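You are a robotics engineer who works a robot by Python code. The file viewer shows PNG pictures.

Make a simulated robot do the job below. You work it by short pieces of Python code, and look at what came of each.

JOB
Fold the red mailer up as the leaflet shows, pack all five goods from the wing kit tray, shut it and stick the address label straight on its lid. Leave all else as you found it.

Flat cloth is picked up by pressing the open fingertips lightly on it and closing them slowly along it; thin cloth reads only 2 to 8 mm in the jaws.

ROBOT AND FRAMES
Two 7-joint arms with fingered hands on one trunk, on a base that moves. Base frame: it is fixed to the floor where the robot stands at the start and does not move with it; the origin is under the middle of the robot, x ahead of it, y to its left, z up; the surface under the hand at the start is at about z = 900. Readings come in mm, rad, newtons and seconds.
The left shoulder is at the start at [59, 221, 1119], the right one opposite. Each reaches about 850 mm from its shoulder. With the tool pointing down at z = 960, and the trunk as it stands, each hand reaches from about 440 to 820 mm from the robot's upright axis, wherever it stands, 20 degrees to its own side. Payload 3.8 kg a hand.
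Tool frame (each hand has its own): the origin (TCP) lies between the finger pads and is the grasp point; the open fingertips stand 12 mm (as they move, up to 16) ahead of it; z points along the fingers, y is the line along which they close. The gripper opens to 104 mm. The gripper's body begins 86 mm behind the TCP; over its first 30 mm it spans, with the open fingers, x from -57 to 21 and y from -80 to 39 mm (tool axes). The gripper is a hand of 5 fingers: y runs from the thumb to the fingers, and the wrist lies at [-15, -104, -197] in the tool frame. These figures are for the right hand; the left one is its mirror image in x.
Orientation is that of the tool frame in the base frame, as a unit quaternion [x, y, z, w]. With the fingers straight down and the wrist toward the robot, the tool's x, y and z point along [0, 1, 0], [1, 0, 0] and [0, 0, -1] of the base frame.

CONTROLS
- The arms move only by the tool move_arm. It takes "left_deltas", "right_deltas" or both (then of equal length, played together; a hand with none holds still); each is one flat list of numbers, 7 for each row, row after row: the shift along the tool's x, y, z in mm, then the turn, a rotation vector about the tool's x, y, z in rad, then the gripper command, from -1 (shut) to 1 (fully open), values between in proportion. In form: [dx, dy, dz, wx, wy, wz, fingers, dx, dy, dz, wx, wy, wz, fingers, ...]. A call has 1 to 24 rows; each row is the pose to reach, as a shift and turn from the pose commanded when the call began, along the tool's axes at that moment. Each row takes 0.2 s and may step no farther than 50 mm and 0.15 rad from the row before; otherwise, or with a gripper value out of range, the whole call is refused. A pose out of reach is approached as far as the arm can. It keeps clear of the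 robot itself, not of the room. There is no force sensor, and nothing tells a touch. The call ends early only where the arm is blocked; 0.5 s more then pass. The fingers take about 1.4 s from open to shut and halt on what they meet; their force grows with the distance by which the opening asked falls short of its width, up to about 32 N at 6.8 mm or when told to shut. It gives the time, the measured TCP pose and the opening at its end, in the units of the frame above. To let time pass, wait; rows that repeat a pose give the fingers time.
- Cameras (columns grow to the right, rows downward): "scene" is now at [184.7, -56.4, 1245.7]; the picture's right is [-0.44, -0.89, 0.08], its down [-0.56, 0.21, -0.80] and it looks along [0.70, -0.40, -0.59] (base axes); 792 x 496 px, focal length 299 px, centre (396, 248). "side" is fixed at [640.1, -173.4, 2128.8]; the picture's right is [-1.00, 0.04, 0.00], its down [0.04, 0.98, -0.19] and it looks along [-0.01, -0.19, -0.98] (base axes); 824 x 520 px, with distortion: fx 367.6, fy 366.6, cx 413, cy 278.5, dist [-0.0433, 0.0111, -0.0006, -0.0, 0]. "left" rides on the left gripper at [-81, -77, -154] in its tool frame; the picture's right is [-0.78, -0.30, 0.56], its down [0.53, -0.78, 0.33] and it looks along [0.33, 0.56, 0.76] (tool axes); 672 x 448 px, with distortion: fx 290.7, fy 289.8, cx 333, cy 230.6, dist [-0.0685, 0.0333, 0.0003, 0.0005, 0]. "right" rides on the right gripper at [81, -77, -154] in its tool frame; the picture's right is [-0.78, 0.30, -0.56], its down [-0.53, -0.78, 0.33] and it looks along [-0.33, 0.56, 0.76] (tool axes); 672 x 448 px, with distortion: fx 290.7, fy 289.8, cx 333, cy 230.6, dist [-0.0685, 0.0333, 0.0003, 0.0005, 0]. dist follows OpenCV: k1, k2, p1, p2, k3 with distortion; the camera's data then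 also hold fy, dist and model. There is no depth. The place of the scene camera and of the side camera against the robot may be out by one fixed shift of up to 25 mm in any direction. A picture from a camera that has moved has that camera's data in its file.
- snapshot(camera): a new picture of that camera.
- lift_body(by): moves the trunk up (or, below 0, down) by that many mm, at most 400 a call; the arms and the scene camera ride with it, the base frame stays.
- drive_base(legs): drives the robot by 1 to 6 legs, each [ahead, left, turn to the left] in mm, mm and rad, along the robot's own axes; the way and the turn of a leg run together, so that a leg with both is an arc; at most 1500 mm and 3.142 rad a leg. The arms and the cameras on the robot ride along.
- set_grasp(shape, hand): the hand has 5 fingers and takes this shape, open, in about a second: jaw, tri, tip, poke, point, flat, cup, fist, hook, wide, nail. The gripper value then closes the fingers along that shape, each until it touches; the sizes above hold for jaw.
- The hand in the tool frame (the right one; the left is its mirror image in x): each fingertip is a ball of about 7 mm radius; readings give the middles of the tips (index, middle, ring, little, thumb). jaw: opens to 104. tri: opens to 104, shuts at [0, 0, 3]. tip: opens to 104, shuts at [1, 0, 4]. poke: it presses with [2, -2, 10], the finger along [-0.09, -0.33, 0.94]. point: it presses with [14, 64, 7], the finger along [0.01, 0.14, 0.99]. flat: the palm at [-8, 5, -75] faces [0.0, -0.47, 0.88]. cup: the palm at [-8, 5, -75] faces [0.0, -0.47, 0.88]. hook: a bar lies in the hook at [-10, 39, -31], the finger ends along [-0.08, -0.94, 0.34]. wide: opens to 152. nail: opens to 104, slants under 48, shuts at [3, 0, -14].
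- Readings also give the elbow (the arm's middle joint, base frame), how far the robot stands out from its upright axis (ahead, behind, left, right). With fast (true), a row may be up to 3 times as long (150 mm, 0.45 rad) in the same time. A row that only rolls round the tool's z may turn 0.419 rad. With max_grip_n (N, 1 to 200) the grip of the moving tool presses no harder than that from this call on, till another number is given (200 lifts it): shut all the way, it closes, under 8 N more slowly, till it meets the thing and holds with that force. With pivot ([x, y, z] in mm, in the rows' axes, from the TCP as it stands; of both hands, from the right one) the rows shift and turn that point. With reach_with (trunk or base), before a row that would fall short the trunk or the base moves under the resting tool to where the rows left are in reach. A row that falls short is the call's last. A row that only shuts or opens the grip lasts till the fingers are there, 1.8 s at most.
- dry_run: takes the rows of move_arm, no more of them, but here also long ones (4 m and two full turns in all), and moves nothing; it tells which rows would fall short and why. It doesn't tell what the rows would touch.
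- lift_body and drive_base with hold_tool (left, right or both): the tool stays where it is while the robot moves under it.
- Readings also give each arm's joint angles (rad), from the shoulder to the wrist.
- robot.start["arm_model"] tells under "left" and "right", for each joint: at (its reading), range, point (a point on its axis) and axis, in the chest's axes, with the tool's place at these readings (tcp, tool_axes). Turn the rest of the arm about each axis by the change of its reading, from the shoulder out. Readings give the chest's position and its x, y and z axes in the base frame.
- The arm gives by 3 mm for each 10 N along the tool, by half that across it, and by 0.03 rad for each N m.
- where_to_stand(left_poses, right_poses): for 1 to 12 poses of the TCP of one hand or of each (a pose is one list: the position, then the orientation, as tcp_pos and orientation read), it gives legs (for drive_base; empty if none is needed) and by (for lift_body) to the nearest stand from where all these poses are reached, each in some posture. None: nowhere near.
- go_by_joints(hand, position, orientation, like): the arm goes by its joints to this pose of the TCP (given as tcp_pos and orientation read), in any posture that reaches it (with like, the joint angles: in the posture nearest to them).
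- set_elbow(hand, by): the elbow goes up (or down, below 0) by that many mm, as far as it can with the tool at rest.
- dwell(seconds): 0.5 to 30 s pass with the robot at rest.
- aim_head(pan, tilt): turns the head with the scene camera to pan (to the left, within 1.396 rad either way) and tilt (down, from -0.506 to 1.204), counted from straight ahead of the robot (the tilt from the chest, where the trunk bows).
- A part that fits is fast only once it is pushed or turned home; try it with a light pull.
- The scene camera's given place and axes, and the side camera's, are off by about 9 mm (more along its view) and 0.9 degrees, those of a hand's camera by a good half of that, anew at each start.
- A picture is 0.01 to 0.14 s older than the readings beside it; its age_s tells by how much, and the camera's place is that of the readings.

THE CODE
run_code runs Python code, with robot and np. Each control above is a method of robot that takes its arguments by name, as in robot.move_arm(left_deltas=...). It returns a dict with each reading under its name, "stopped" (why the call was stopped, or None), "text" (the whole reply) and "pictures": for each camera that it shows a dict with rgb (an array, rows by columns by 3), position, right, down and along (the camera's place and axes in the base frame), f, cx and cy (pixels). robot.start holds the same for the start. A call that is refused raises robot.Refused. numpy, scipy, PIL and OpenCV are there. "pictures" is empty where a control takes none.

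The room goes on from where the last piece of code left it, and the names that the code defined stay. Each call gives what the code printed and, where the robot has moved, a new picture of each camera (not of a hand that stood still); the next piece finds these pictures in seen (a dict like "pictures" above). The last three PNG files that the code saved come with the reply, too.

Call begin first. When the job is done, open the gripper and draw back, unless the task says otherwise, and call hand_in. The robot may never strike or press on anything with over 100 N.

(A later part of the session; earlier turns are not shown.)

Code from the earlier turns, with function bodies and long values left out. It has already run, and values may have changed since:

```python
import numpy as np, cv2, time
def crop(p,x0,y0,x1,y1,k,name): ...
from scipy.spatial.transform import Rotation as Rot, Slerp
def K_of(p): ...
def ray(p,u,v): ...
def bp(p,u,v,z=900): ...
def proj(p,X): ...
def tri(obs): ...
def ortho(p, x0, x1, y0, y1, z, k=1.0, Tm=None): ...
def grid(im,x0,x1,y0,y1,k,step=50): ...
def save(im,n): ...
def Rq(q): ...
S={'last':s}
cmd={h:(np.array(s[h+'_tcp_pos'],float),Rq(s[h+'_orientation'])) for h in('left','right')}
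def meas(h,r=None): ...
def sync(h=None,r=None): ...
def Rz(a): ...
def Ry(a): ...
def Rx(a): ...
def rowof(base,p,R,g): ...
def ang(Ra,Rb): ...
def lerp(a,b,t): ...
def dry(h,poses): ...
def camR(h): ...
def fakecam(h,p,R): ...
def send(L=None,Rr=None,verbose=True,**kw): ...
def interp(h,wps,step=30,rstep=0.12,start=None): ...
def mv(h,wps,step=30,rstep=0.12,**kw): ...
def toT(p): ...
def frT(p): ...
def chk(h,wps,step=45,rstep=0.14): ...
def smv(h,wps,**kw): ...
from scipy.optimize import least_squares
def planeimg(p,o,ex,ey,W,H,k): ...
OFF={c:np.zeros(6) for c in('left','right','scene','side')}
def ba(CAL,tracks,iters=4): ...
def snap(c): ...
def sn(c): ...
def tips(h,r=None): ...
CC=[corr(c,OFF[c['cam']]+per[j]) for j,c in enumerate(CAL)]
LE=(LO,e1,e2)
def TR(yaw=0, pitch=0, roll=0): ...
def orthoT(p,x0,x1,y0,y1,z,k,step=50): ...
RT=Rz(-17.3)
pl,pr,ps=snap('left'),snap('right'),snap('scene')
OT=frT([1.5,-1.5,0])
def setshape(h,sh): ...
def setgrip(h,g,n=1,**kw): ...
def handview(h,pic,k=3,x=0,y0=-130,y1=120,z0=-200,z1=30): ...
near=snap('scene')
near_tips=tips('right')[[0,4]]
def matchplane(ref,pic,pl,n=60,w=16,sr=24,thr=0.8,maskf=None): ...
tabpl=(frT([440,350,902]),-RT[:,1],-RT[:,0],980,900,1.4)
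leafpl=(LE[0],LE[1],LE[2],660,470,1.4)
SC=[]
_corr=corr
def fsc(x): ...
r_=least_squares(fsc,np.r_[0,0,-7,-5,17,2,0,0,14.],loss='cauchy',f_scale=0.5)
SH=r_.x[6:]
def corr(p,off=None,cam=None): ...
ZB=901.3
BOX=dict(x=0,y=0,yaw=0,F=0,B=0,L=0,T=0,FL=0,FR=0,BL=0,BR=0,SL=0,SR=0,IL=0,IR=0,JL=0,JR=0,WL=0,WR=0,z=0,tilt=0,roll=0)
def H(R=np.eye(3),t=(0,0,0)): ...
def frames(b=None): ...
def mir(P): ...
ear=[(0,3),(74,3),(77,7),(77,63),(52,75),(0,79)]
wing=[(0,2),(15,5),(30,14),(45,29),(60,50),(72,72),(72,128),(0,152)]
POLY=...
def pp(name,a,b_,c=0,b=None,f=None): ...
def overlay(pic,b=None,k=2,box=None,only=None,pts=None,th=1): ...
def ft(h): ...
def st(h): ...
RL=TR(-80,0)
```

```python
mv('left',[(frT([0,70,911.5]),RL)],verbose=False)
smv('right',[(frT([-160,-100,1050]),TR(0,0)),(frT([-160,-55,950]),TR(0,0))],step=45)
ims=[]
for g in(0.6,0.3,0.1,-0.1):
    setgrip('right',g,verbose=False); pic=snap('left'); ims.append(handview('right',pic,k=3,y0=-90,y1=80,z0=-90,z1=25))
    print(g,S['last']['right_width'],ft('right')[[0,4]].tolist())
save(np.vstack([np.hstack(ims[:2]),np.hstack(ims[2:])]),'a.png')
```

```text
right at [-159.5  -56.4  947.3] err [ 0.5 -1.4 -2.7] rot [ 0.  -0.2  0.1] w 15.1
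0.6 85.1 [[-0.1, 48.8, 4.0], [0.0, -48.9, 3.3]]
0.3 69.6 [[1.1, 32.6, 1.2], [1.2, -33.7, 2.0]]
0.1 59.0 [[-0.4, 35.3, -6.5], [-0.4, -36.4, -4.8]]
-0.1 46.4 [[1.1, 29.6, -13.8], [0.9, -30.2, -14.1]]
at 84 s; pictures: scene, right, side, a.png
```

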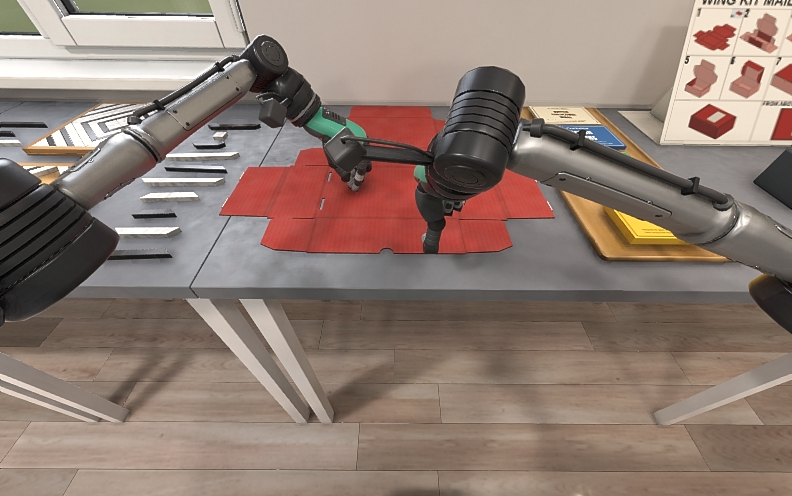

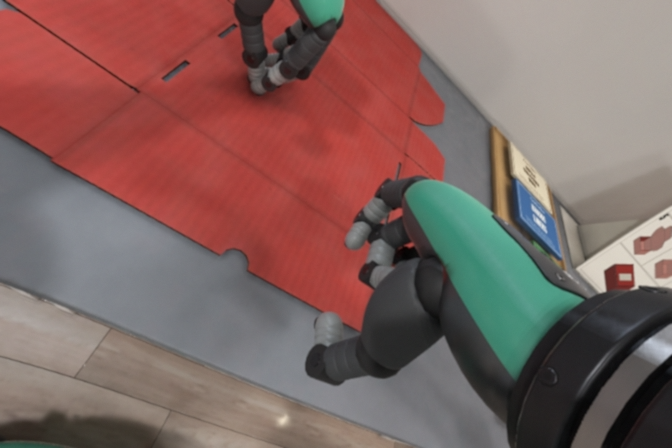

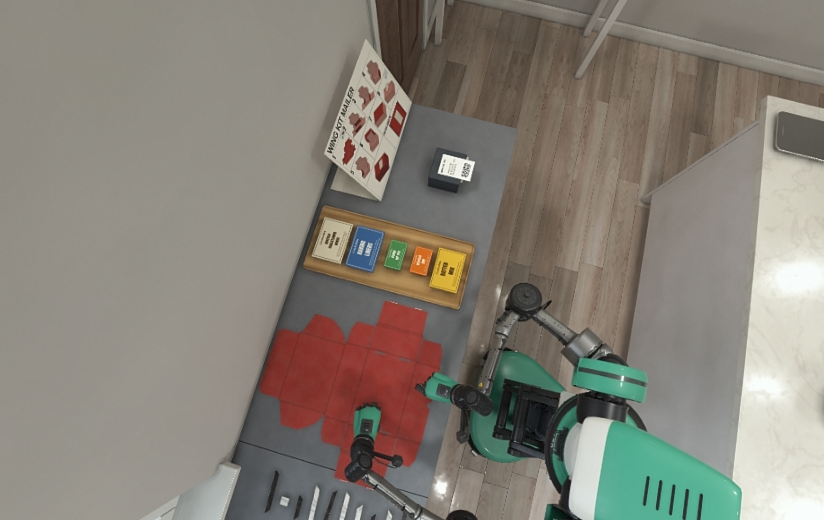

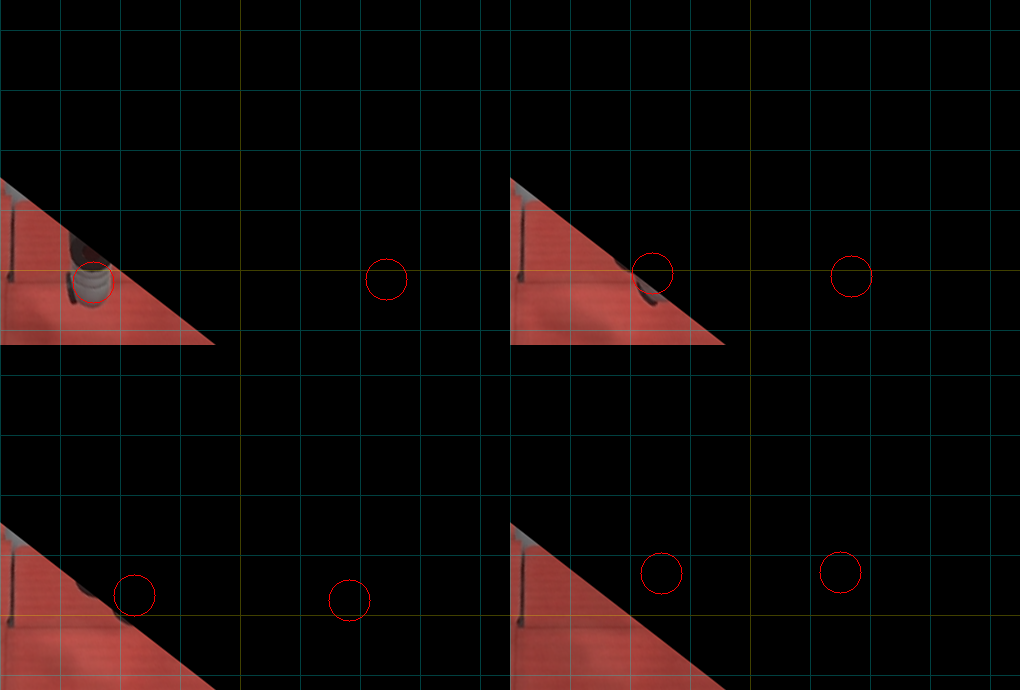

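```python
def at(pT,R,tp): return frT(pT)-R@np.array(tp,float)
def tipT(h,i): return toT(tips(h)[i])
setgrip('right',0.1,n=2,verbose=False); th=ft('right')[4]; print(ft('right')[[0,4]])
RR=TR(0,12)
mv('right',[(at([-180,-35,925],RR,th),RR)],step=15)
for z in(916,913,911,909,907):
    mv('right',[(at([-180,-35,z],RR,th),RR)],verbose=False); print(z,tipT('right',4).round(1),tipT('right',0).round(1),st('right'))
    if tipT('right',4)[2]-z>2.2: break
def zoomat(pic,X_,w=60,k=6,b=None,ov=False):
    u=proj(pic,X_)[0]; H_,W_=pic['rgb'].shape[:2]
    x0=int(np.clip(u[0]-w,0,W_-2*w)); y0=int(np.clip(u[1]-w,0,H_-2*w))
    if ov: return overlay(pic,b,k=k,box=(x0,y0,x0+2*w,y0+2*w))
    return cv2.resize(pic['rgb'][y0:y0+2*w,x0:x0+2*w],None,fx=k,fy=k,interpolation=cv2.INTER_CUBIC)
def look2(X_,cs=('left','right'),w=50,k=5,name='a.png',**kw):
    save(np.hstack([zoomat(snap(c),X_,w,k,**kw) for c in cs]),name)
look2(tips('right')[4])
```

```text
[[  0.8  34.4  -7.4]
 [  0.2 -35.5  -7.6]]
right at [-142.8  -33.9  923.7] err [ 0.9  1.3 -1.2] rot [ 0.   0.2 -0.3] w 57.3
916 [-180.4  -35.4  914.5] [-111.9  -35.1  928.6] cmd [-143.7  -35.2  915.9] err [-0.4 -0.6 -1.6] tips [[0.8, 34.4, -7.4], [-9.8, -3.8, -46.6], [0.2, -35.5, -7.6]]
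913 [-178.6  -35.6  913.1] [-110.2  -35.3  927.2] cmd [-143.7  -35.2  912.9] err [ 1.4 -0.8 -0. ] tips [[0.8, 34.4, -7.4], [-9.8, -3.8, -46.6], [0.2, -35.5, -7.6]]
911 [-178.8  -36.6  911.2] [-110.4  -36.3  925.3] cmd [-143.7  -35.2  910.9] err [ 1.2 -1.8  0.1] tips [[0.8, 34.4, -7.4], [-9.8, -3.8, -46.6], [0.2, -35.5, -7.6]]
909 [-178.5  -35.4  908.9] [-110.   -35.2  923. ] cmd [-143.7  -35.2  908.9] err [ 1.5 -0.6 -0.2] tips [[0.8, 34.4, -7.4], [-9.8, -3.8, -46.6], [0.2, -35.5, -7.6]]
907 [-178.7  -35.4  908.5] [-110.2  -35.2  922.6] cmd [-143.7  -35.2  906.9] err [ 1.3 -0.6  1.4] tips [[0.8, 34.4, -7.4], [-9.8, -3.8, -46.6], [0.2, -35.5, -7.6]]
at 89 s; pictures: scene, right, side, a.png
```

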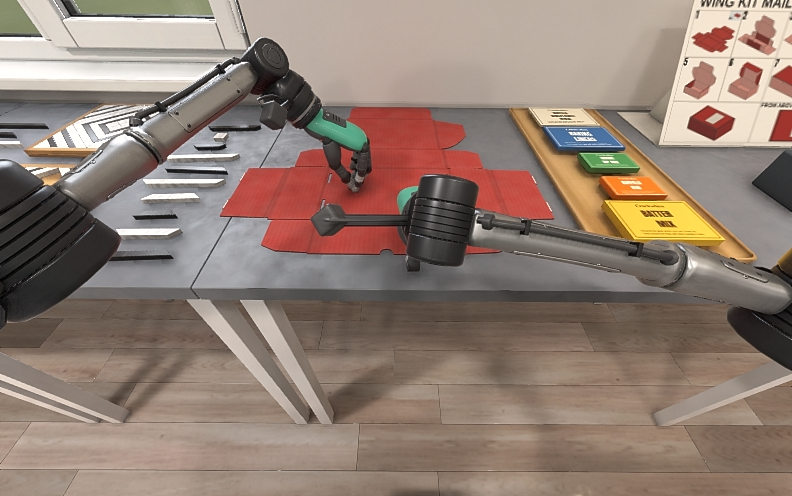

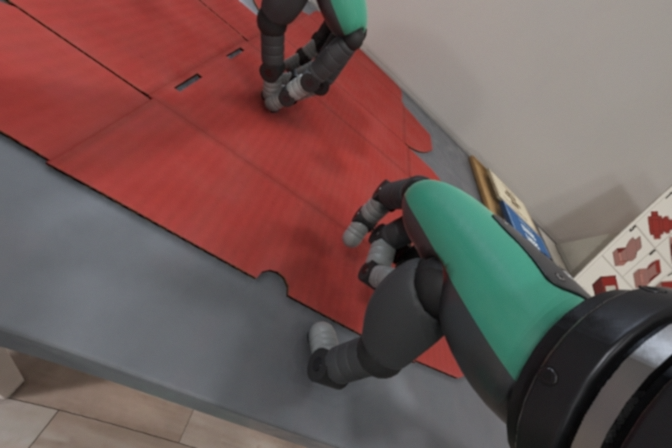

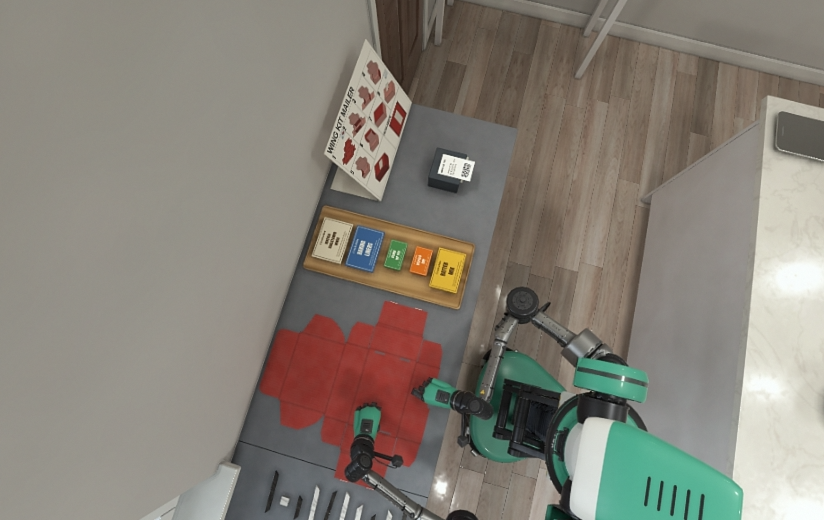

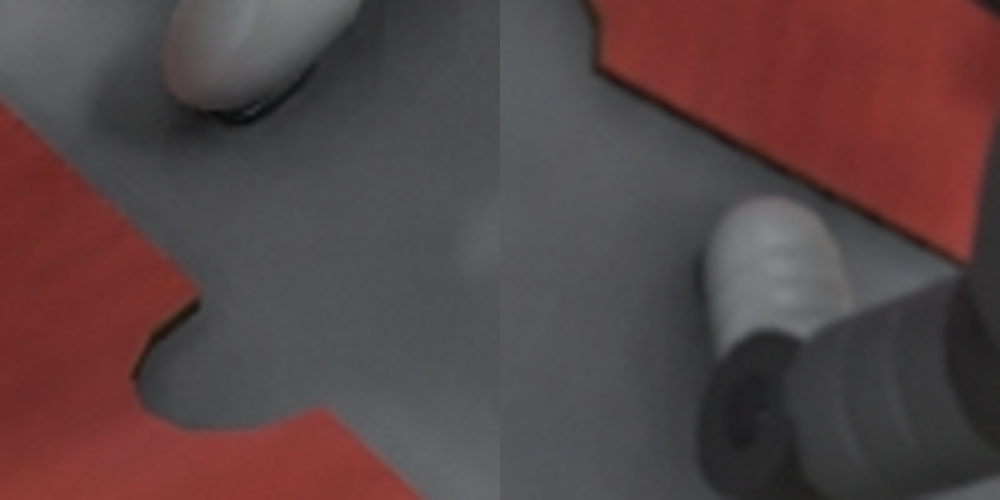

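```python
for x in(-172,-169,-167,-165,-163):
    mv('right',[(at([x,-35,907.3],RR,th),RR)],verbose=False); print(x,tipT('right',4).round(1),st('right'))
look2(tips('right')[4],name='a.png')
mv('right',[(at([-162.5,-35,914],RR,th),RR),(at([-161,-35,922],RR,th),RR)],step=3); print(tipT('right',4).round(1),st('right'))
look2(tips('right')[4],name='b.png')
```

```text
-172 [-174.2  -34.3  910. ] cmd [-135.7  -35.2  907.2] err [-0.5  1.   1. ] tips [[0.8, 34.4, -7.4], [-9.8, -3.8, -46.6], [-0.2, -36.9, -9.4]]
-169 [-171.7  -34.3  910.1] cmd [-132.7  -35.2  907.2] err [-0.5 -0.1  2.2] tips [[0.8, 34.4, -7.4], [-9.8, -3.8, -46.6], [1.0, -37.6, -8.4]]
-167 [-168.   -35.2  909.7] cmd [-130.7  -35.2  907.2] err [-0.9  0.8  0.9] tips [[0.8, 34.4, -7.4], [-9.8, -3.8, -46.6], [-0.9, -35.3, -8.9]]
-165 [-166.6  -34.3  907.9] cmd [-128.7  -35.2  907.2] err [-0.6  1.   1. ] tips [[0.8, 34.4, -7.4], [-9.8, -3.8, -46.6], [-0.2, -36.6, -7.2]]
-163 [-164.5  -35.7  908.9] cmd [-126.7  -35.2  907.2] err [-0.5 -0.3  1.9] tips [[0.8, 34.4, -7.4], [-9.8, -3.8, -46.6], [-0.2, -36.6, -7.2]]
right at [-123.1  -35.5  921.1] err [ 1.6 -0.3 -0.8] rot [ 0.1 -0.1 -0. ] w 57.0
[-159.4  -35.7  921.1] cmd [-124.7  -35.2  921.9] err [ 1.6 -0.3 -0.8] tips [[0.8, 34.4, -7.4], [-9.8, -3.8, -46.6], [-0.2, -35.5, -7.6]]
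at 94 s; pictures: scene, right, side, a.png, b.png
```

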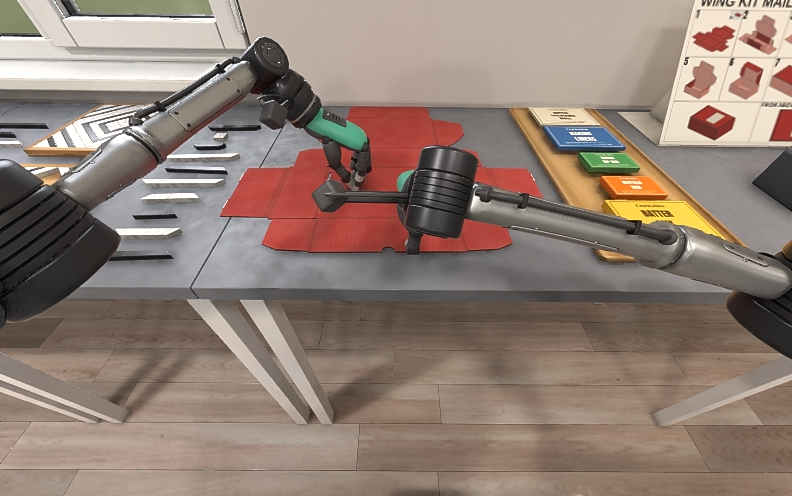

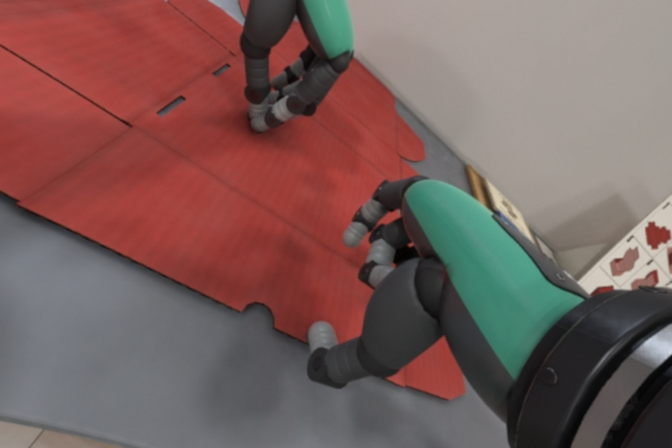

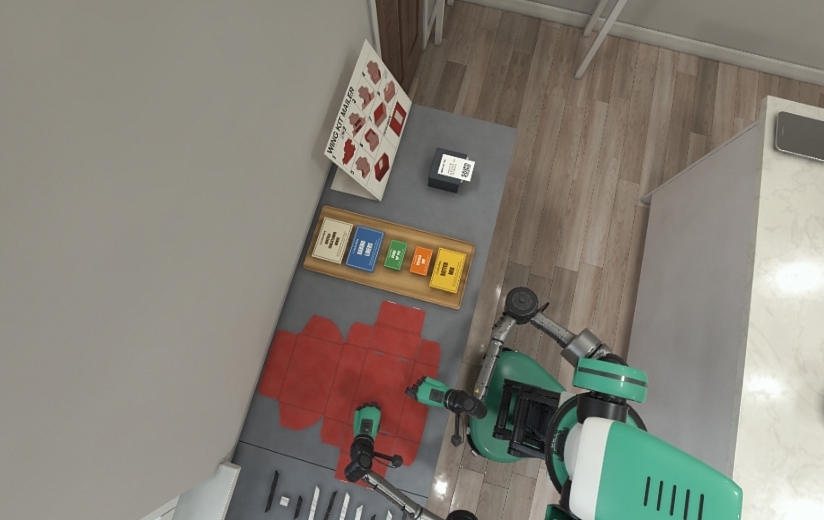

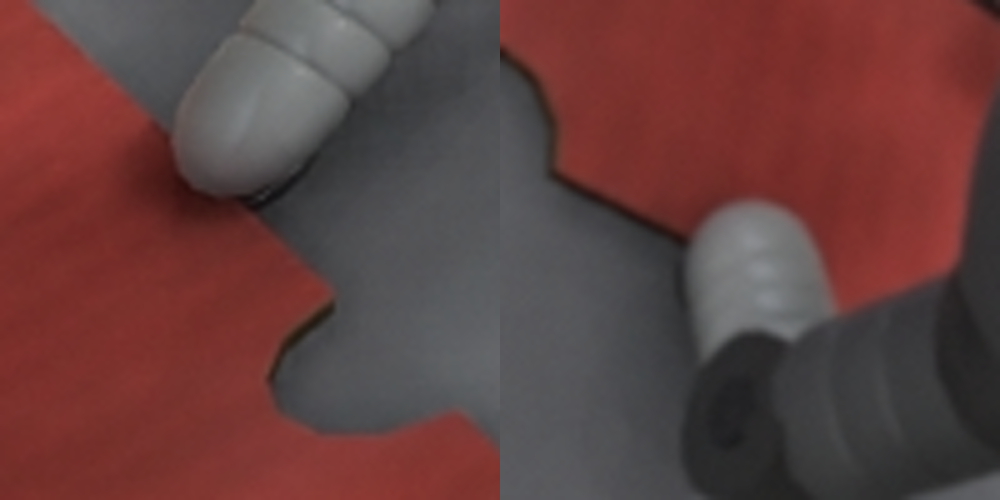

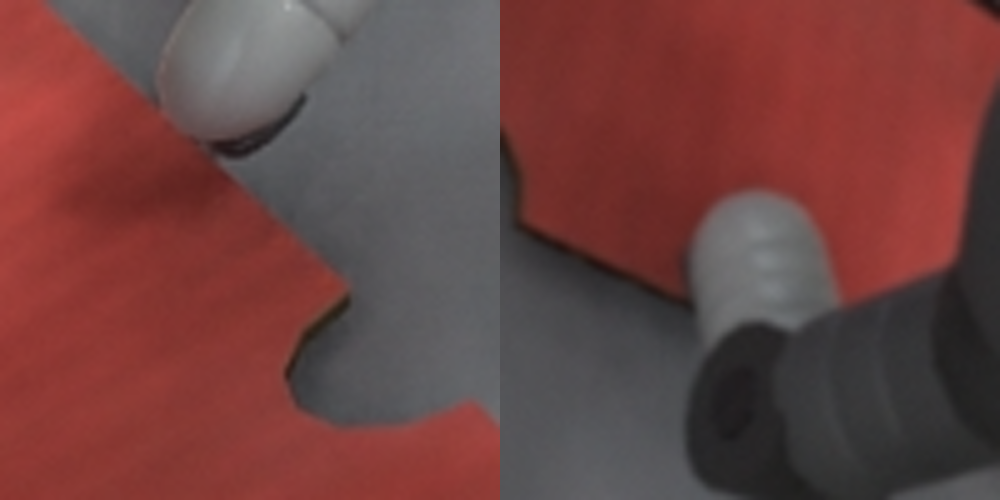

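```python
from matplotlib.path import Path as MPath
```

```text
Traceback (most recent call last):
  File "code21", line 2, in <module>
    from matplotlib.path import Path as MPath
ModuleNotFoundError: No module named 'matplotlib'
at 94 s; pictures: none, as the robot has not moved
```

```python
def inpoly(P,q):
    P=np.array(P,float); x,y=q[:,0],q[:,1]; ins=np.zeros(len(q),bool)
    for i in range(len(P)):
        a,b=P[i],P[(i+1)%len(P)]
        if a[1]!=b[1]: ins^=((a[1]>y)!=(b[1]>y))&(x<(b[0]-a[0])*(y-a[1])/(b[1]-a[1])+a[0])
    return ins
SAMP={}
for n,P in POLY.items():
    L_=[]
    for i in range(len(P)):
        a_,c_=np.array(P[i],float),np.array(P[(i+1)%len(P)],float); ln=np.linalg.norm(c_-a_)
        if ln<8: continue
        for t in (np.arange(int(ln/7))+0.5)/int(ln/7): L_.append(np.r_[a_+(c_-a_)*t,(c_-a_)/ln])
    SAMP[n]=np.array(L_)
def redness(rgb):
    f=rgb.astype(np.float32)+4; return (f[...,0]-np.maximum(f[...,1],f[...,2]))/f[...,0]-1.2*np.abs(f[...,1]-f[...,2])/f[...,0]
from scipy.ndimage import map_coordinates
def modelpts(f,names):
    X_=[];D=[]
    for n in names:
        s_=SAMP[n]; X_.append(s_[:,:2]@f[n][:3,:2].T+f[n][:3,3]); D.append(s_[:,2:]@f[n][:3,:2].T)
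    return np.vstack(X_),np.vstack(D)
def fit(pics,free,b0=None,rng=(12,8,5,3,3),names=None,apply=True,verbose=True,prior=0.02):
    b={**BOX,**(b0 or {})}; names=names or list(POLY)
    owner=np.concatenate([[n]*len(SAMP[n]) for n in names])
    pre=[]
    for p in pics:
        pre.append((cv2.GaussianBlur(redness(p['rgb']),(0,0),0.7),cv2.GaussianBlur(np.log(p['rgb'][...,0].astype(np.float32)+8),(0,0),0.7)))
    for R_ in rng:
        f=frames(b); X_,D=modelpts(f,names); obs=[]
        for p,(rd,lg) in zip(pics,pre):
            o=p['position']; d=X_-o; zc=d@p['along']; ok=(zc>30)&(np.hypot(d@p['right'],d@p['down'])<1.6*zc)
            for n in POLY:
                M=f[n]; ol=(o-M[:3,3])@M[:3,:3]; xl=(X_-M[:3,3])@M[:3,:3]
                cr=(ol[2]*xl[:,2]<0)&(np.abs(xl[:,2])>2)
                t=ol[2]/(ol[2]-xl[:,2]+1e-9); q=ol[:2]+t[:,None]*(xl[:,:2]-ol[:2])
                ok&=~(cr&inpoly(POLY[n],q))
            idx=np.where(ok)[0]
            if len(idx)==0: continue
            u=proj(p,X_[idx]); t=proj(p,X_[idx]+D[idx])-u; t/=np.linalg.norm(t,axis=1)[:,None]+1e-9; nn=np.c_[-t[:,1],t[:,0]]
            ss=np.arange(-R_-2,R_+2.01,0.5); U=u[:,None]+ss[None,:,None]*nn[:,None]
            a=np.mean([map_coordinates(rd,[U[...,1]+k*t[:,1:],U[...,0]+k*t[:,:1]],order=1,cval=np.nan) for k in(-1.5,0,1.5)],0)
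            l=np.mean([map_coordinates(lg,[U[...,1]+k*t[:,1:],U[...,0]+k*t[:,:1]],order=1,cval=np.nan) for k in(-1.5,0,1.5)],0)
            g=np.abs(a[:,4:]-a[:,:-4])*2+np.abs(l[:,4:]-l[:,:-4])*np.where(np.minimum(a[:,4:],a[:,:-4])>0.25,1.5,0.2)
            g*=np.maximum(a[:,4:],a[:,:-4])>0.28; g=np.nan_to_num(g); sc=ss[2:-2]
            j=np.argmax(np.minimum(g,0.6+0.1*g)*np.exp(-(sc/R_)**2*0.5),1); gm=g[np.arange(len(j)),j]; m=gm>0.16
            obs.append((p,idx[m],u[m]+sc[j[m],None]*nn[m],nn[m],np.minimum(gm[m],0.5)*2))
        x0=np.array([b[k] for k in free],float)
        def res(x):
            X2,_=modelpts(frames({**b,**dict(zip(free,x))}),names)
            return np.concatenate([((proj(p,X2[i])-uv)*nn).sum(1)*w for p,i,uv,nn,w in obs if len(i)]+[(x-x0)*prior])
        r_=least_squares(res,x0,loss='cauchy',f_scale=max(0.7,R_/5)); b.update(zip(free,r_.x))
    if apply: BOX.update({k:float(b[k]) for k in free})
    if verbose: print({k:round(float(b[k]),1) for k in free},'n',len(r_.fun),'med',np.median(abs(r_.fun)).round(2))
    return b
pics=[snap(c) for c in('left','right','scene','side')]
fit(pics,['x','y','yaw','F','FL','FR'])
save(np.hstack([overlay(pics[0],k=1.5,box=(250,0,672,448)),overlay(pics[1],k=1.5,box=(0,0,500,448))]),'a.png')
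```

```text
{'x': 2.9, 'y': 1.0, 'yaw': 0.8, 'F': 1.2, 'FL': 0.5, 'FR': 0.3} n 1422 med 0.5
at 94 s; pictures: a.png
```

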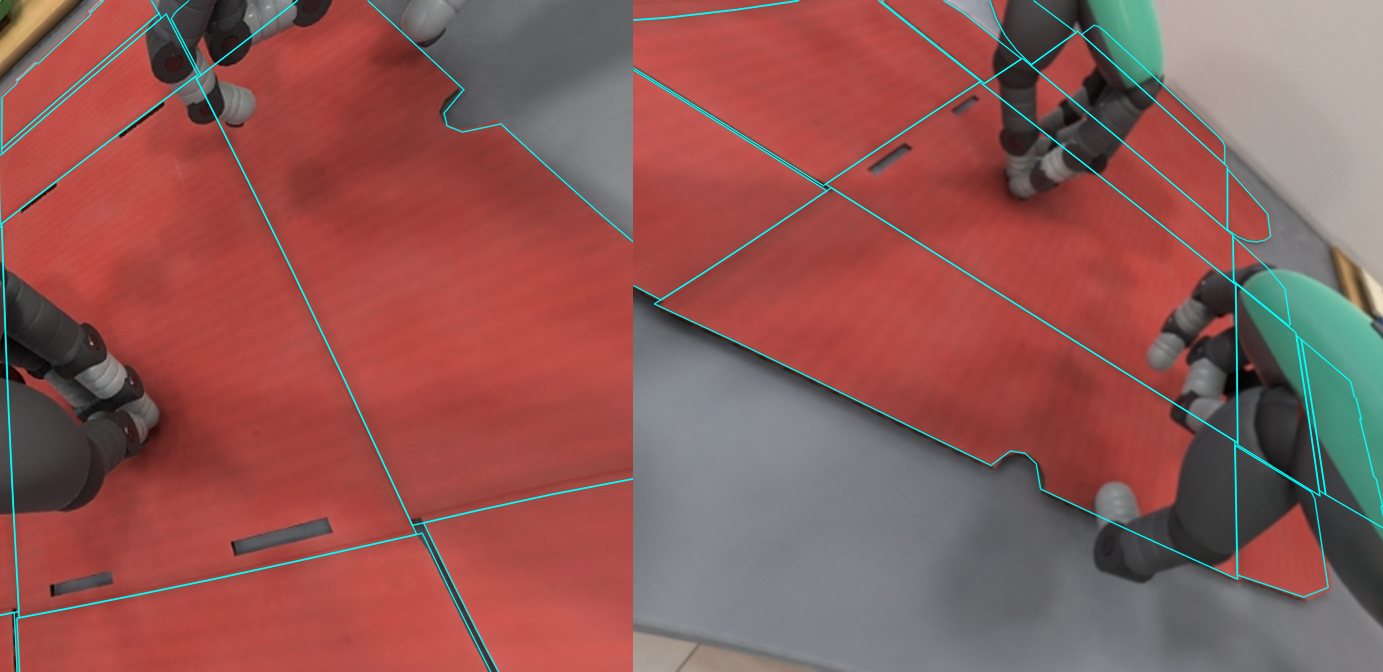

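```python
mv('right',[(at([-182,-35,922],RR,th),RR)],step=15,verbose=False)
mv('left',[(frT([0,70,935]),RL)],verbose=False)
RL=TR(-80,-1)
mv('left',[(frT([35,40,935]),RL,0.7)],verbose=False); setgrip('left',0.7,verbose=False); print(ft('left').tolist())
for z in(918,915,912,910):
    mv('left',[(frT([35,40,z]),RL)],verbose=False); print(st('left'))
mv('right',[(at([-176,-35,912],RR,th),RR),(at([-174,-35,906],RR,th),RR)],step=6,verbose=False); print(tipT('right',4).round(1),st('right'))
for x in(-168,-164,-161,-158):
    mv('right',[(at([x,-35,906.5],RR,th),RR)],verbose=False); print(x,tipT('right',4).round(1),st('right'))
look2(tips('right')[4],name='a.png')
```

```text
STOP None
time_s: 96.2
left_tcp_pos: [785.8, -8.0, 935.7]
left_orientation: [0.998, -0.064, -0.001, -0.006]
left_width: 30.3
left_shape: jaw
left_fingertips: [[-5.3, 23.7, 4.3], [11.8, 26.2, 3.7], [26.4, 24.5, -0.5], [42.9, 27.7, -11.3], [-0.1, -28.2, 3.9]]
left_joint angles: [1.7, -0.026, -1.075, 0.171, 1.676, -1.414, -1.264]
left_elbow: [509.3, 213.5, 1131.0]
left hand out of reach, approached as far as the arm can: row 2 (row 2: the arm is stretched; short by 9.0 mm and 0.0 rad)
right_tcp_pos: [598.8, -34.0, 921.5]
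right_orientation: [0.801, 0.589, 0.063, 0.084]
right_width: 57.0
right_shape: nail
right_fingertips: [[0.8, 34.4, -7.4], [-9.8, -3.8, -46.6], [-24.9, -8.1, -54.8], [-35.8, -7.6, -61.6], [0.4, -37.2, -7.7]]
right_joint angles: [1.374, 0.59, -1.34, 2.117, 0.475, -1.62, 1.384]
right_elbow: [308.6, -294.7, 1044.5]
left joints allow a turn about the tool's z of: [0.0, 0.0]
trunk travel l
Traceback (most recent call last):
  File "code23", line 5, in <module>
    mv('left',[(frT([35,40,935]),RL,0.7)],verbose=False); setgrip('left',0.7,verbose=False); print(ft('left').tolist())
    ~~^^^^^^^^^^^^^^^^^^^^^^^^^^^^^^^^^^^^^^^^^^^^^^^^^^
  File "code5", line 35, in mv
    return send(q,None,**kw) if h=='left' else send(None,q,**kw)
           ~~~~^^^^^^^^^^^^^
  File "code5", line 21, in send
    raise RuntimeError('stopped')
RuntimeError: stopped
at 96 s; pictures: scene, right, left, side
```

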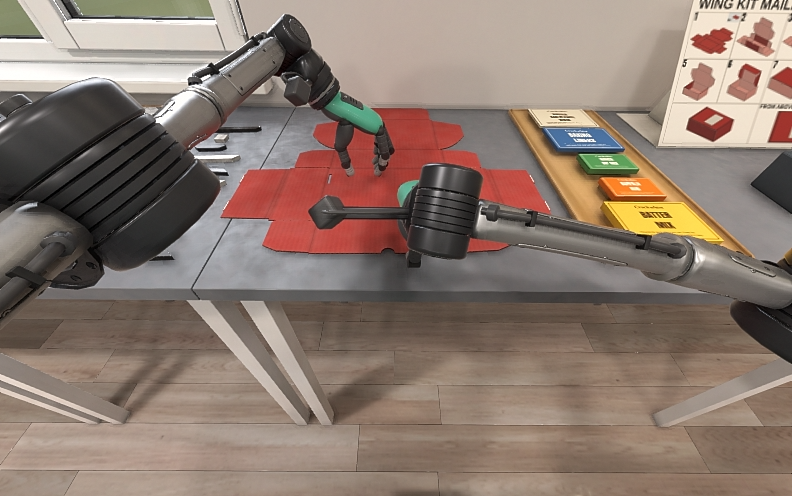

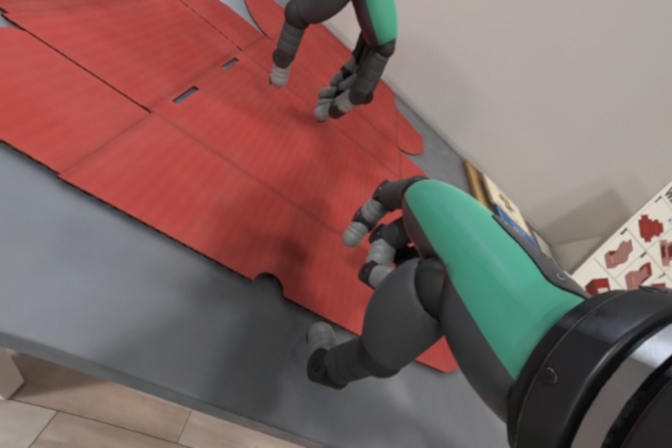

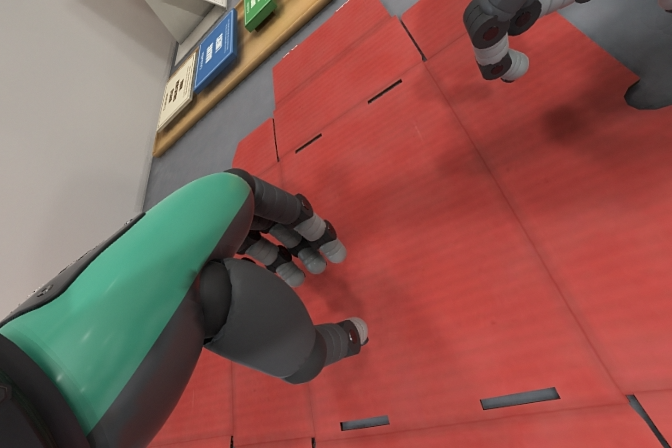

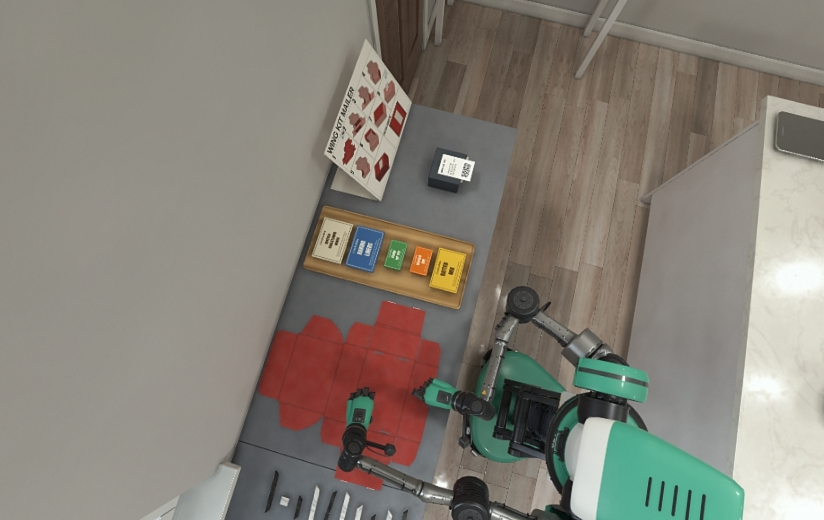

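```python
AM=robot.start['arm_model']
def chest(r=None):
    r=r or S['last']; return np.array(r['chest position'],float),np.array(r['chest axes'],float).T
def fk(h,q,ch=None):
    m=AM[h]; M=np.eye(4); pts=[]
    for i in range(7):
        a=np.array(m['axis'][i]);a=a/np.linalg.norm(a); p=np.array(m['point'][i])
        pts.append((M@np.r_[p,1])[:3])
        Rm=Rot.from_rotvec(a*(q[i]-m['at'][i])).as_matrix(); M=M@H(Rm,p-Rm@p)
    c,C=ch or chest()
    p=(M@np.r_[m['tcp'],1])[:3]; R=M[:3,:3]@np.array(m['tool_axes']).T
    return c+C@p,C@R,np.array(pts)@C.T+c
for h in('left','right'):
    p,R,pts=fk(h,S['last'][h+'_joint angles']); pm,Rm=meas(h)
    print(h,(p-pm).round(1),ang(R,Rm)); print(toT(pts).round(0).tolist()); print('in tool',((pts[-2:]-p)@R).round(1), np.linalg.norm(pts[5]-pts[1]))
RL=TR(-60,-1)
smv('left',[(frT([25,35,935]),RL,0.7)],verbose=False); setgrip('left',0.7,verbose=False); print(ft('left').tolist())
for z in(918,915,912,910):
    mv('left',[(frT([25,35,z]),RL)],verbose=False); print(st('left'))
mv('right',[(at([-176,-35,912],RR,th),RR),(at([-174,-35,906],RR,th),RR)],step=6,verbose=False); print(tipT('right',4).round(1),st('right'))
for x in(-168,-164,-161,-158):
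    mv('right',[(at([x,-35,906.5],RR,th),RR)],verbose=False); print(x,tipT('right',4).round(1),st('right'))
look2(tips('right')[4],name='a.png')
```

```text
left [ 1.  -0.8  0.5] 0.00115219384140501
[[-595.0, 138.0, 1128.0], [-595.0, 207.0, 1128.0], [-508.0, 206.0, 1125.0], [-303.0, 177.0, 1133.0], [-195.0, 185.0, 1124.0], [25.0, 148.0, 1135.0], [30.0, 116.0, 1090.0]]
in tool [[  14.9 -104.4 -197.2]
 [  14.9  -71.3 -153.2]] 622.7915025115965
right [ 0.5 -1.3  0.5] 0.003217598846127581
[[-591.0, -166.0, 1128.0], [-591.0, -235.0, 1128.0], [-522.0, -283.0, 1103.0], [-345.0, -371.0, 1044.0], [-307.0, -269.0, 1055.0], [-287.0, -50.0, 1093.0], [-246.0, -51.0, 1057.0]]
in tool [[ -15.  -104.4 -197.2]
 [ -15.   -71.3 -153.2]] 356.7827312581219
[[-5.6, 51.5, 5.2], [10.9, 50.8, 4.3], [28.0, 51.7, 0.6], [42.7, 51.7, -15.7], [-0.2, -51.7, 2.7]]
cmd [ 25.  35. 918.] err [ 0.8  1.1 -2. ] tips [[-5.6, 51.5, 5.2], [10.9, 50.8, 4.3], [-0.2, -51.7, 2.7]]
cmd [ 25.  35. 915.] err [0.8 0.3 0. ] tips [[-5.6, 51.5, 5.2], [10.9, 50.8, 4.3], [-0.2, -51.7, 2.7]]
cmd [ 25.  35. 912.] err [1.1 0.2 2.7] tips [[-5.6, 51.5, 5.2], [10.1, 50.2, 3.9], [-0.2, -51.7, 2.7]]
cmd [ 25.  35. 910.] err [ 2.8 -1.7  5. ] tips [[-5.6, 51.5, 5.2], [10.1, 50.2, 3.9], [-0.2, -51.7, 2.7]]
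[-175.3  -35.2  908.3] cmd [-137.7  -35.2  905.9] err [ 0.4 -0.4  2.6] tips [[0.8, 34.4, -7.4], [-9.8, -3.8, -46.6], [0.4, -37.2, -7.7]]
-168 [-169.9  -33.4  909. ] cmd [-131.7  -35.2  906.4] err [-0.2  1.4  2.7] tips [[0.8, 34.4, -7.4], [-9.8, -3.8, -46.6], [0.4, -37.2, -7.7]]
-164 [-164.1  -34.8  907.6] cmd [-127.7  -35.2  906.4] err [ 0.4 -0.3  1.2] tips [[0.8, 34.4, -7.4], [-9.8, -3.8, -46.6], [0.6, -36.0, -7.5]]
-161 [-163.1  -33.7  908.9] cmd [-124.7  -35.2  906.4] err [-0.4  0.3  1.6] tips [[0.8, 34.4, -7.4], [-9.8, -3.8, -46.6], [1.2, -37.0, -8.7]]
-158 [-160.1  -34.4  908.7] cmd [-121.7  -35.2  906.4] err [-0.4  0.9  2.1] tips [[0.8, 34.4, -7.4], [-9.8, -3.8, -46.6], [-0.1, -37.2, -7.9]]
at 104 s; pictures: scene, right, left, side, a.png
```

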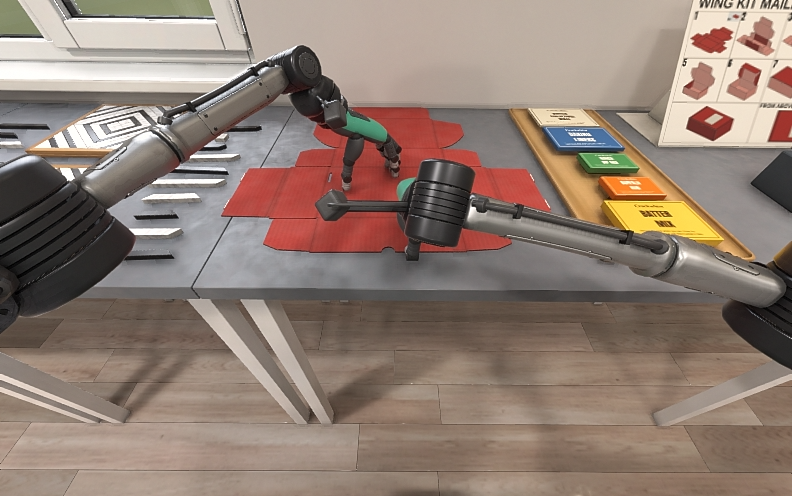

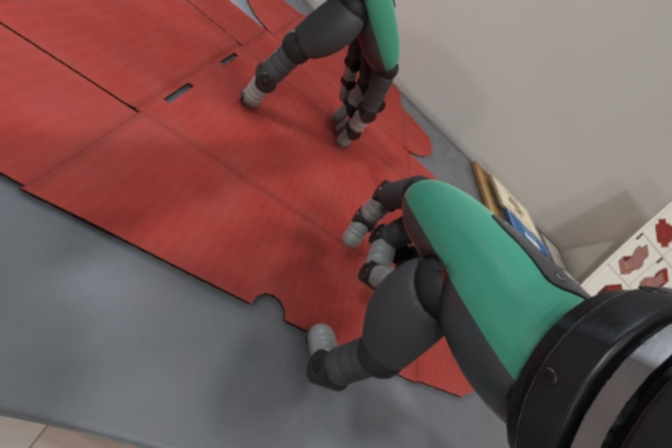

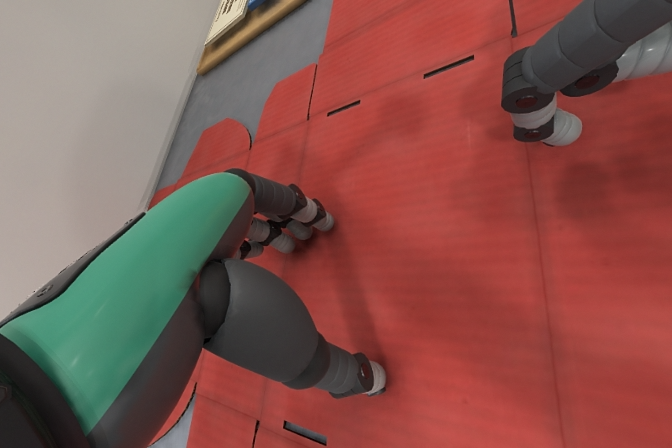

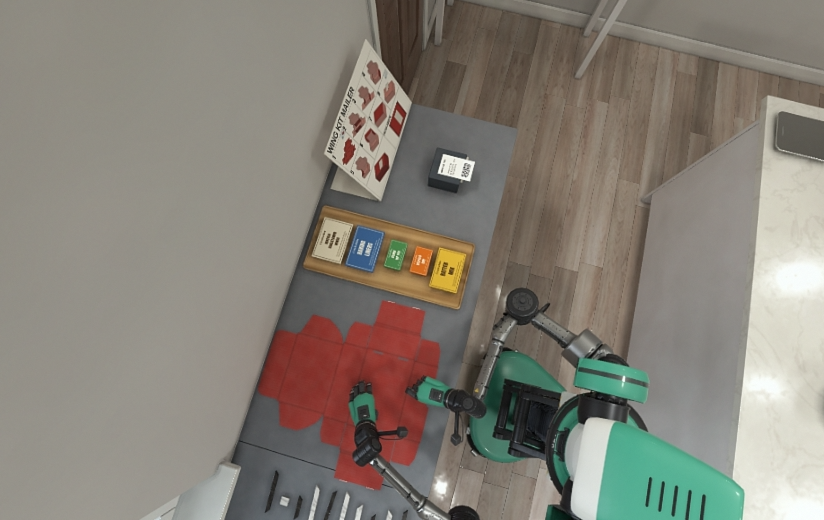

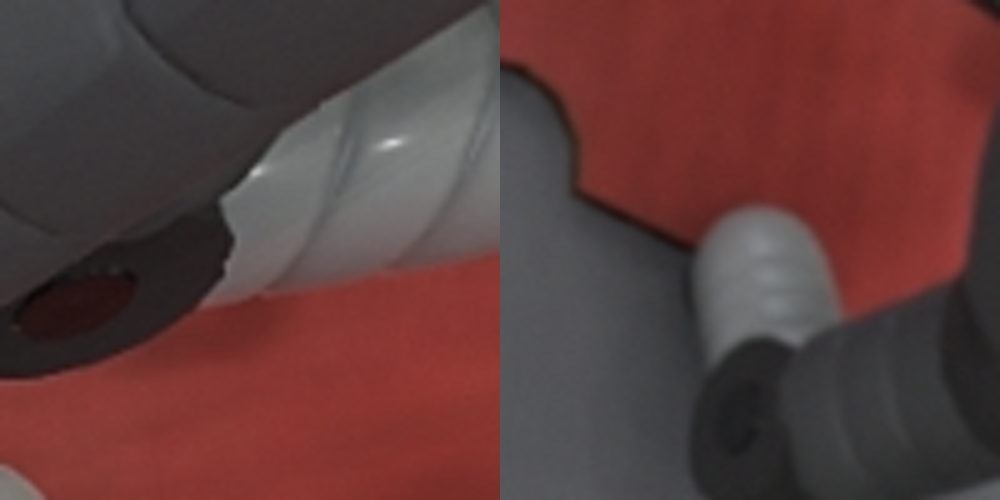

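```python
def allpics(cs=('left','right','scene','side')): return [snap(c) for c in cs]
fit(allpics(),['x','y','yaw','F'])
mv('right',[(at([-158,-35,913],RR,th),RR),(at([-156.5,-35,920],RR,th),RR)],step=2,verbose=False); print(tipT('right',4).round(1),st('right'),st('left'))
pics=allpics(); fit(pics,['x','y','yaw','F'])
save(zoomat(pics[1],tips('right')[4],w=100,k=4),'a.png')
```

```text
{'x': 4.5, 'y': 0.8, 'yaw': 0.8, 'F': -1.5} n 1526 med 0.5
[-156.8  -35.1  918.3] cmd [-120.2  -35.2  919.9] err [-0.1  0.4 -2. ] tips [[0.8, 34.4, -7.4], [-9.8, -3.8, -46.6], [-0.3, -35.7, -7.8]] cmd [ 25.  35. 910.] err [ 3.1 -1.1  4.5] tips [[-5.6, 51.5, 5.2], [11.3, 51.6, 3.7], [-0.2, -51.7, 2.7]]
{'x': 7.9, 'y': 0.9, 'yaw': 1.0, 'F': 4.4} n 1515 med 0.5
at 106 s; pictures: scene, right, side, a.png
```

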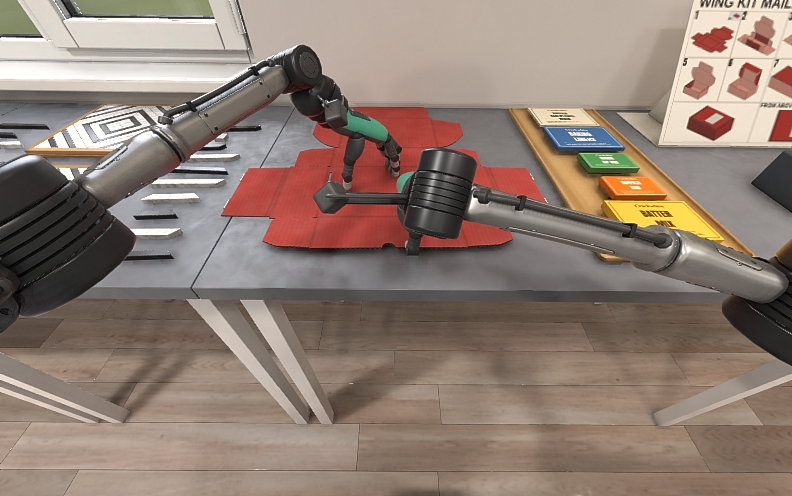

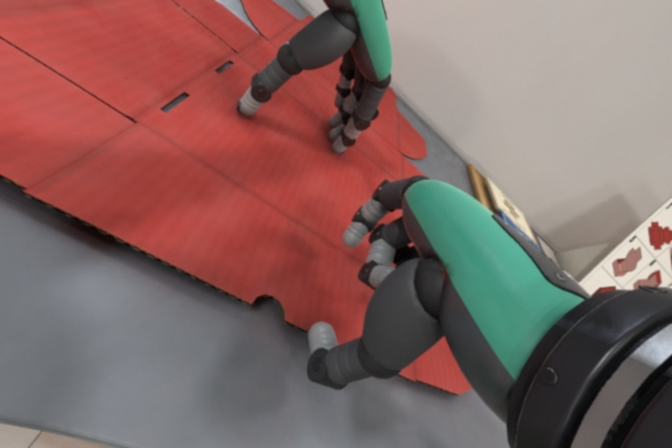

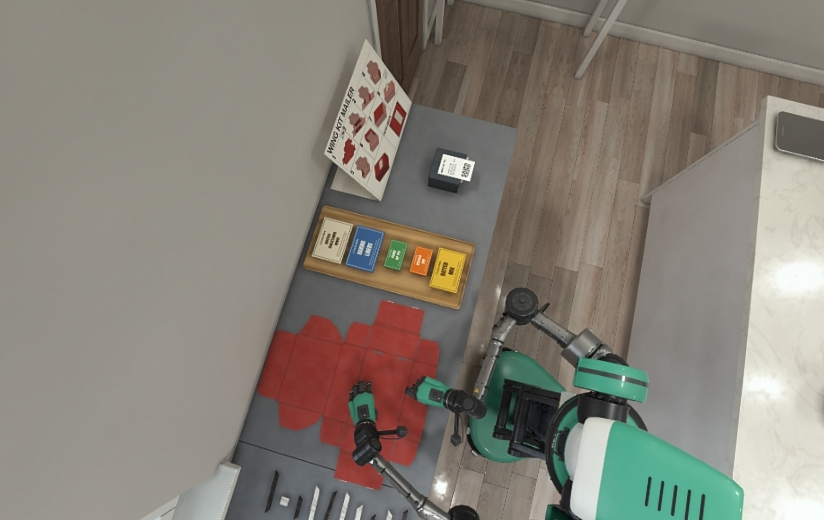

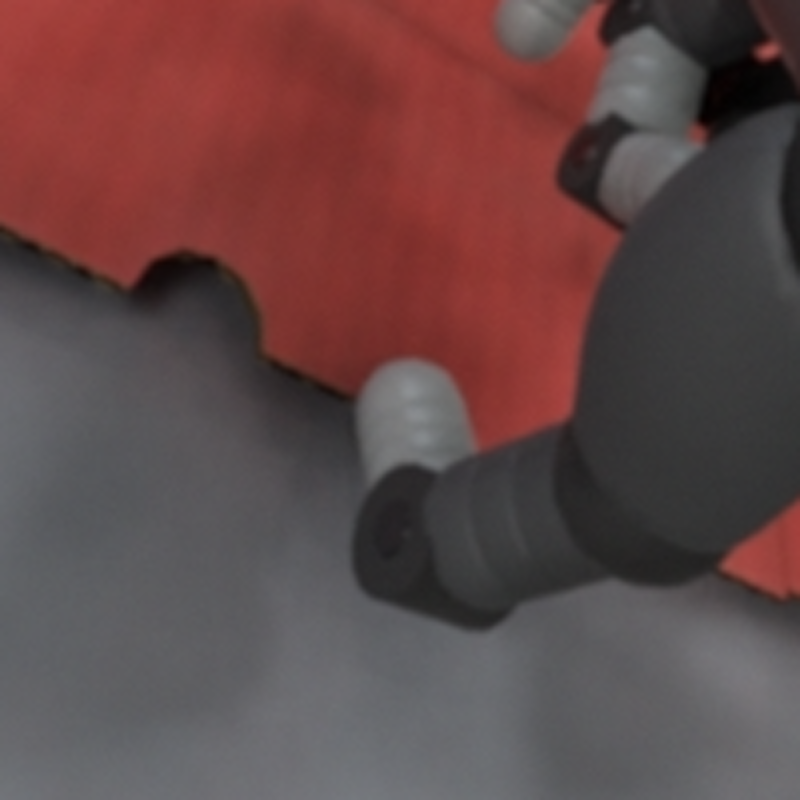

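```python
def edgeF(a): return toT(pp('F',81,35,0,b={'F':a}))
wps=[(at(edgeF(a)+[-3,0,9],RR,th),RR) for a in range(9,42,3)]
mv('right',wps,step=5,verbose=False); print(tipT('right',4).round(1),st('right'),st('left'))
pics=allpics(); fit(pics,['x','y','yaw','F','FL','FR'],b0={'F':40})
save(np.hstack([overlay(pics[0],k=1.2,box=(250,0,672,448)),overlay(pics[1],k=1.2,box=(0,0,500,448))]),'a.png')
```

```text
[-139.4  -37.1  958.7] cmd [-102.6  -36.9  961.2] err [-0.3  0.  -2.7] tips [[0.8, 34.4, -7.4], [-9.8, -3.8, -46.6], [-0.3, -35.7, -7.8]] cmd [ 25.  35. 910.] err [ 2.9 -1.2  4.5] tips [[-5.6, 51.5, 5.2], [11.3, 51.6, 3.7], [-0.2, -51.7, 2.7]]
{'x': 7.1, 'y': 0.6, 'yaw': 1.1, 'F': 41.1, 'FL': -1.2, 'FR': 1.3} n 1409 med 0.53
at 109 s; pictures: scene, right, side, a.png
```

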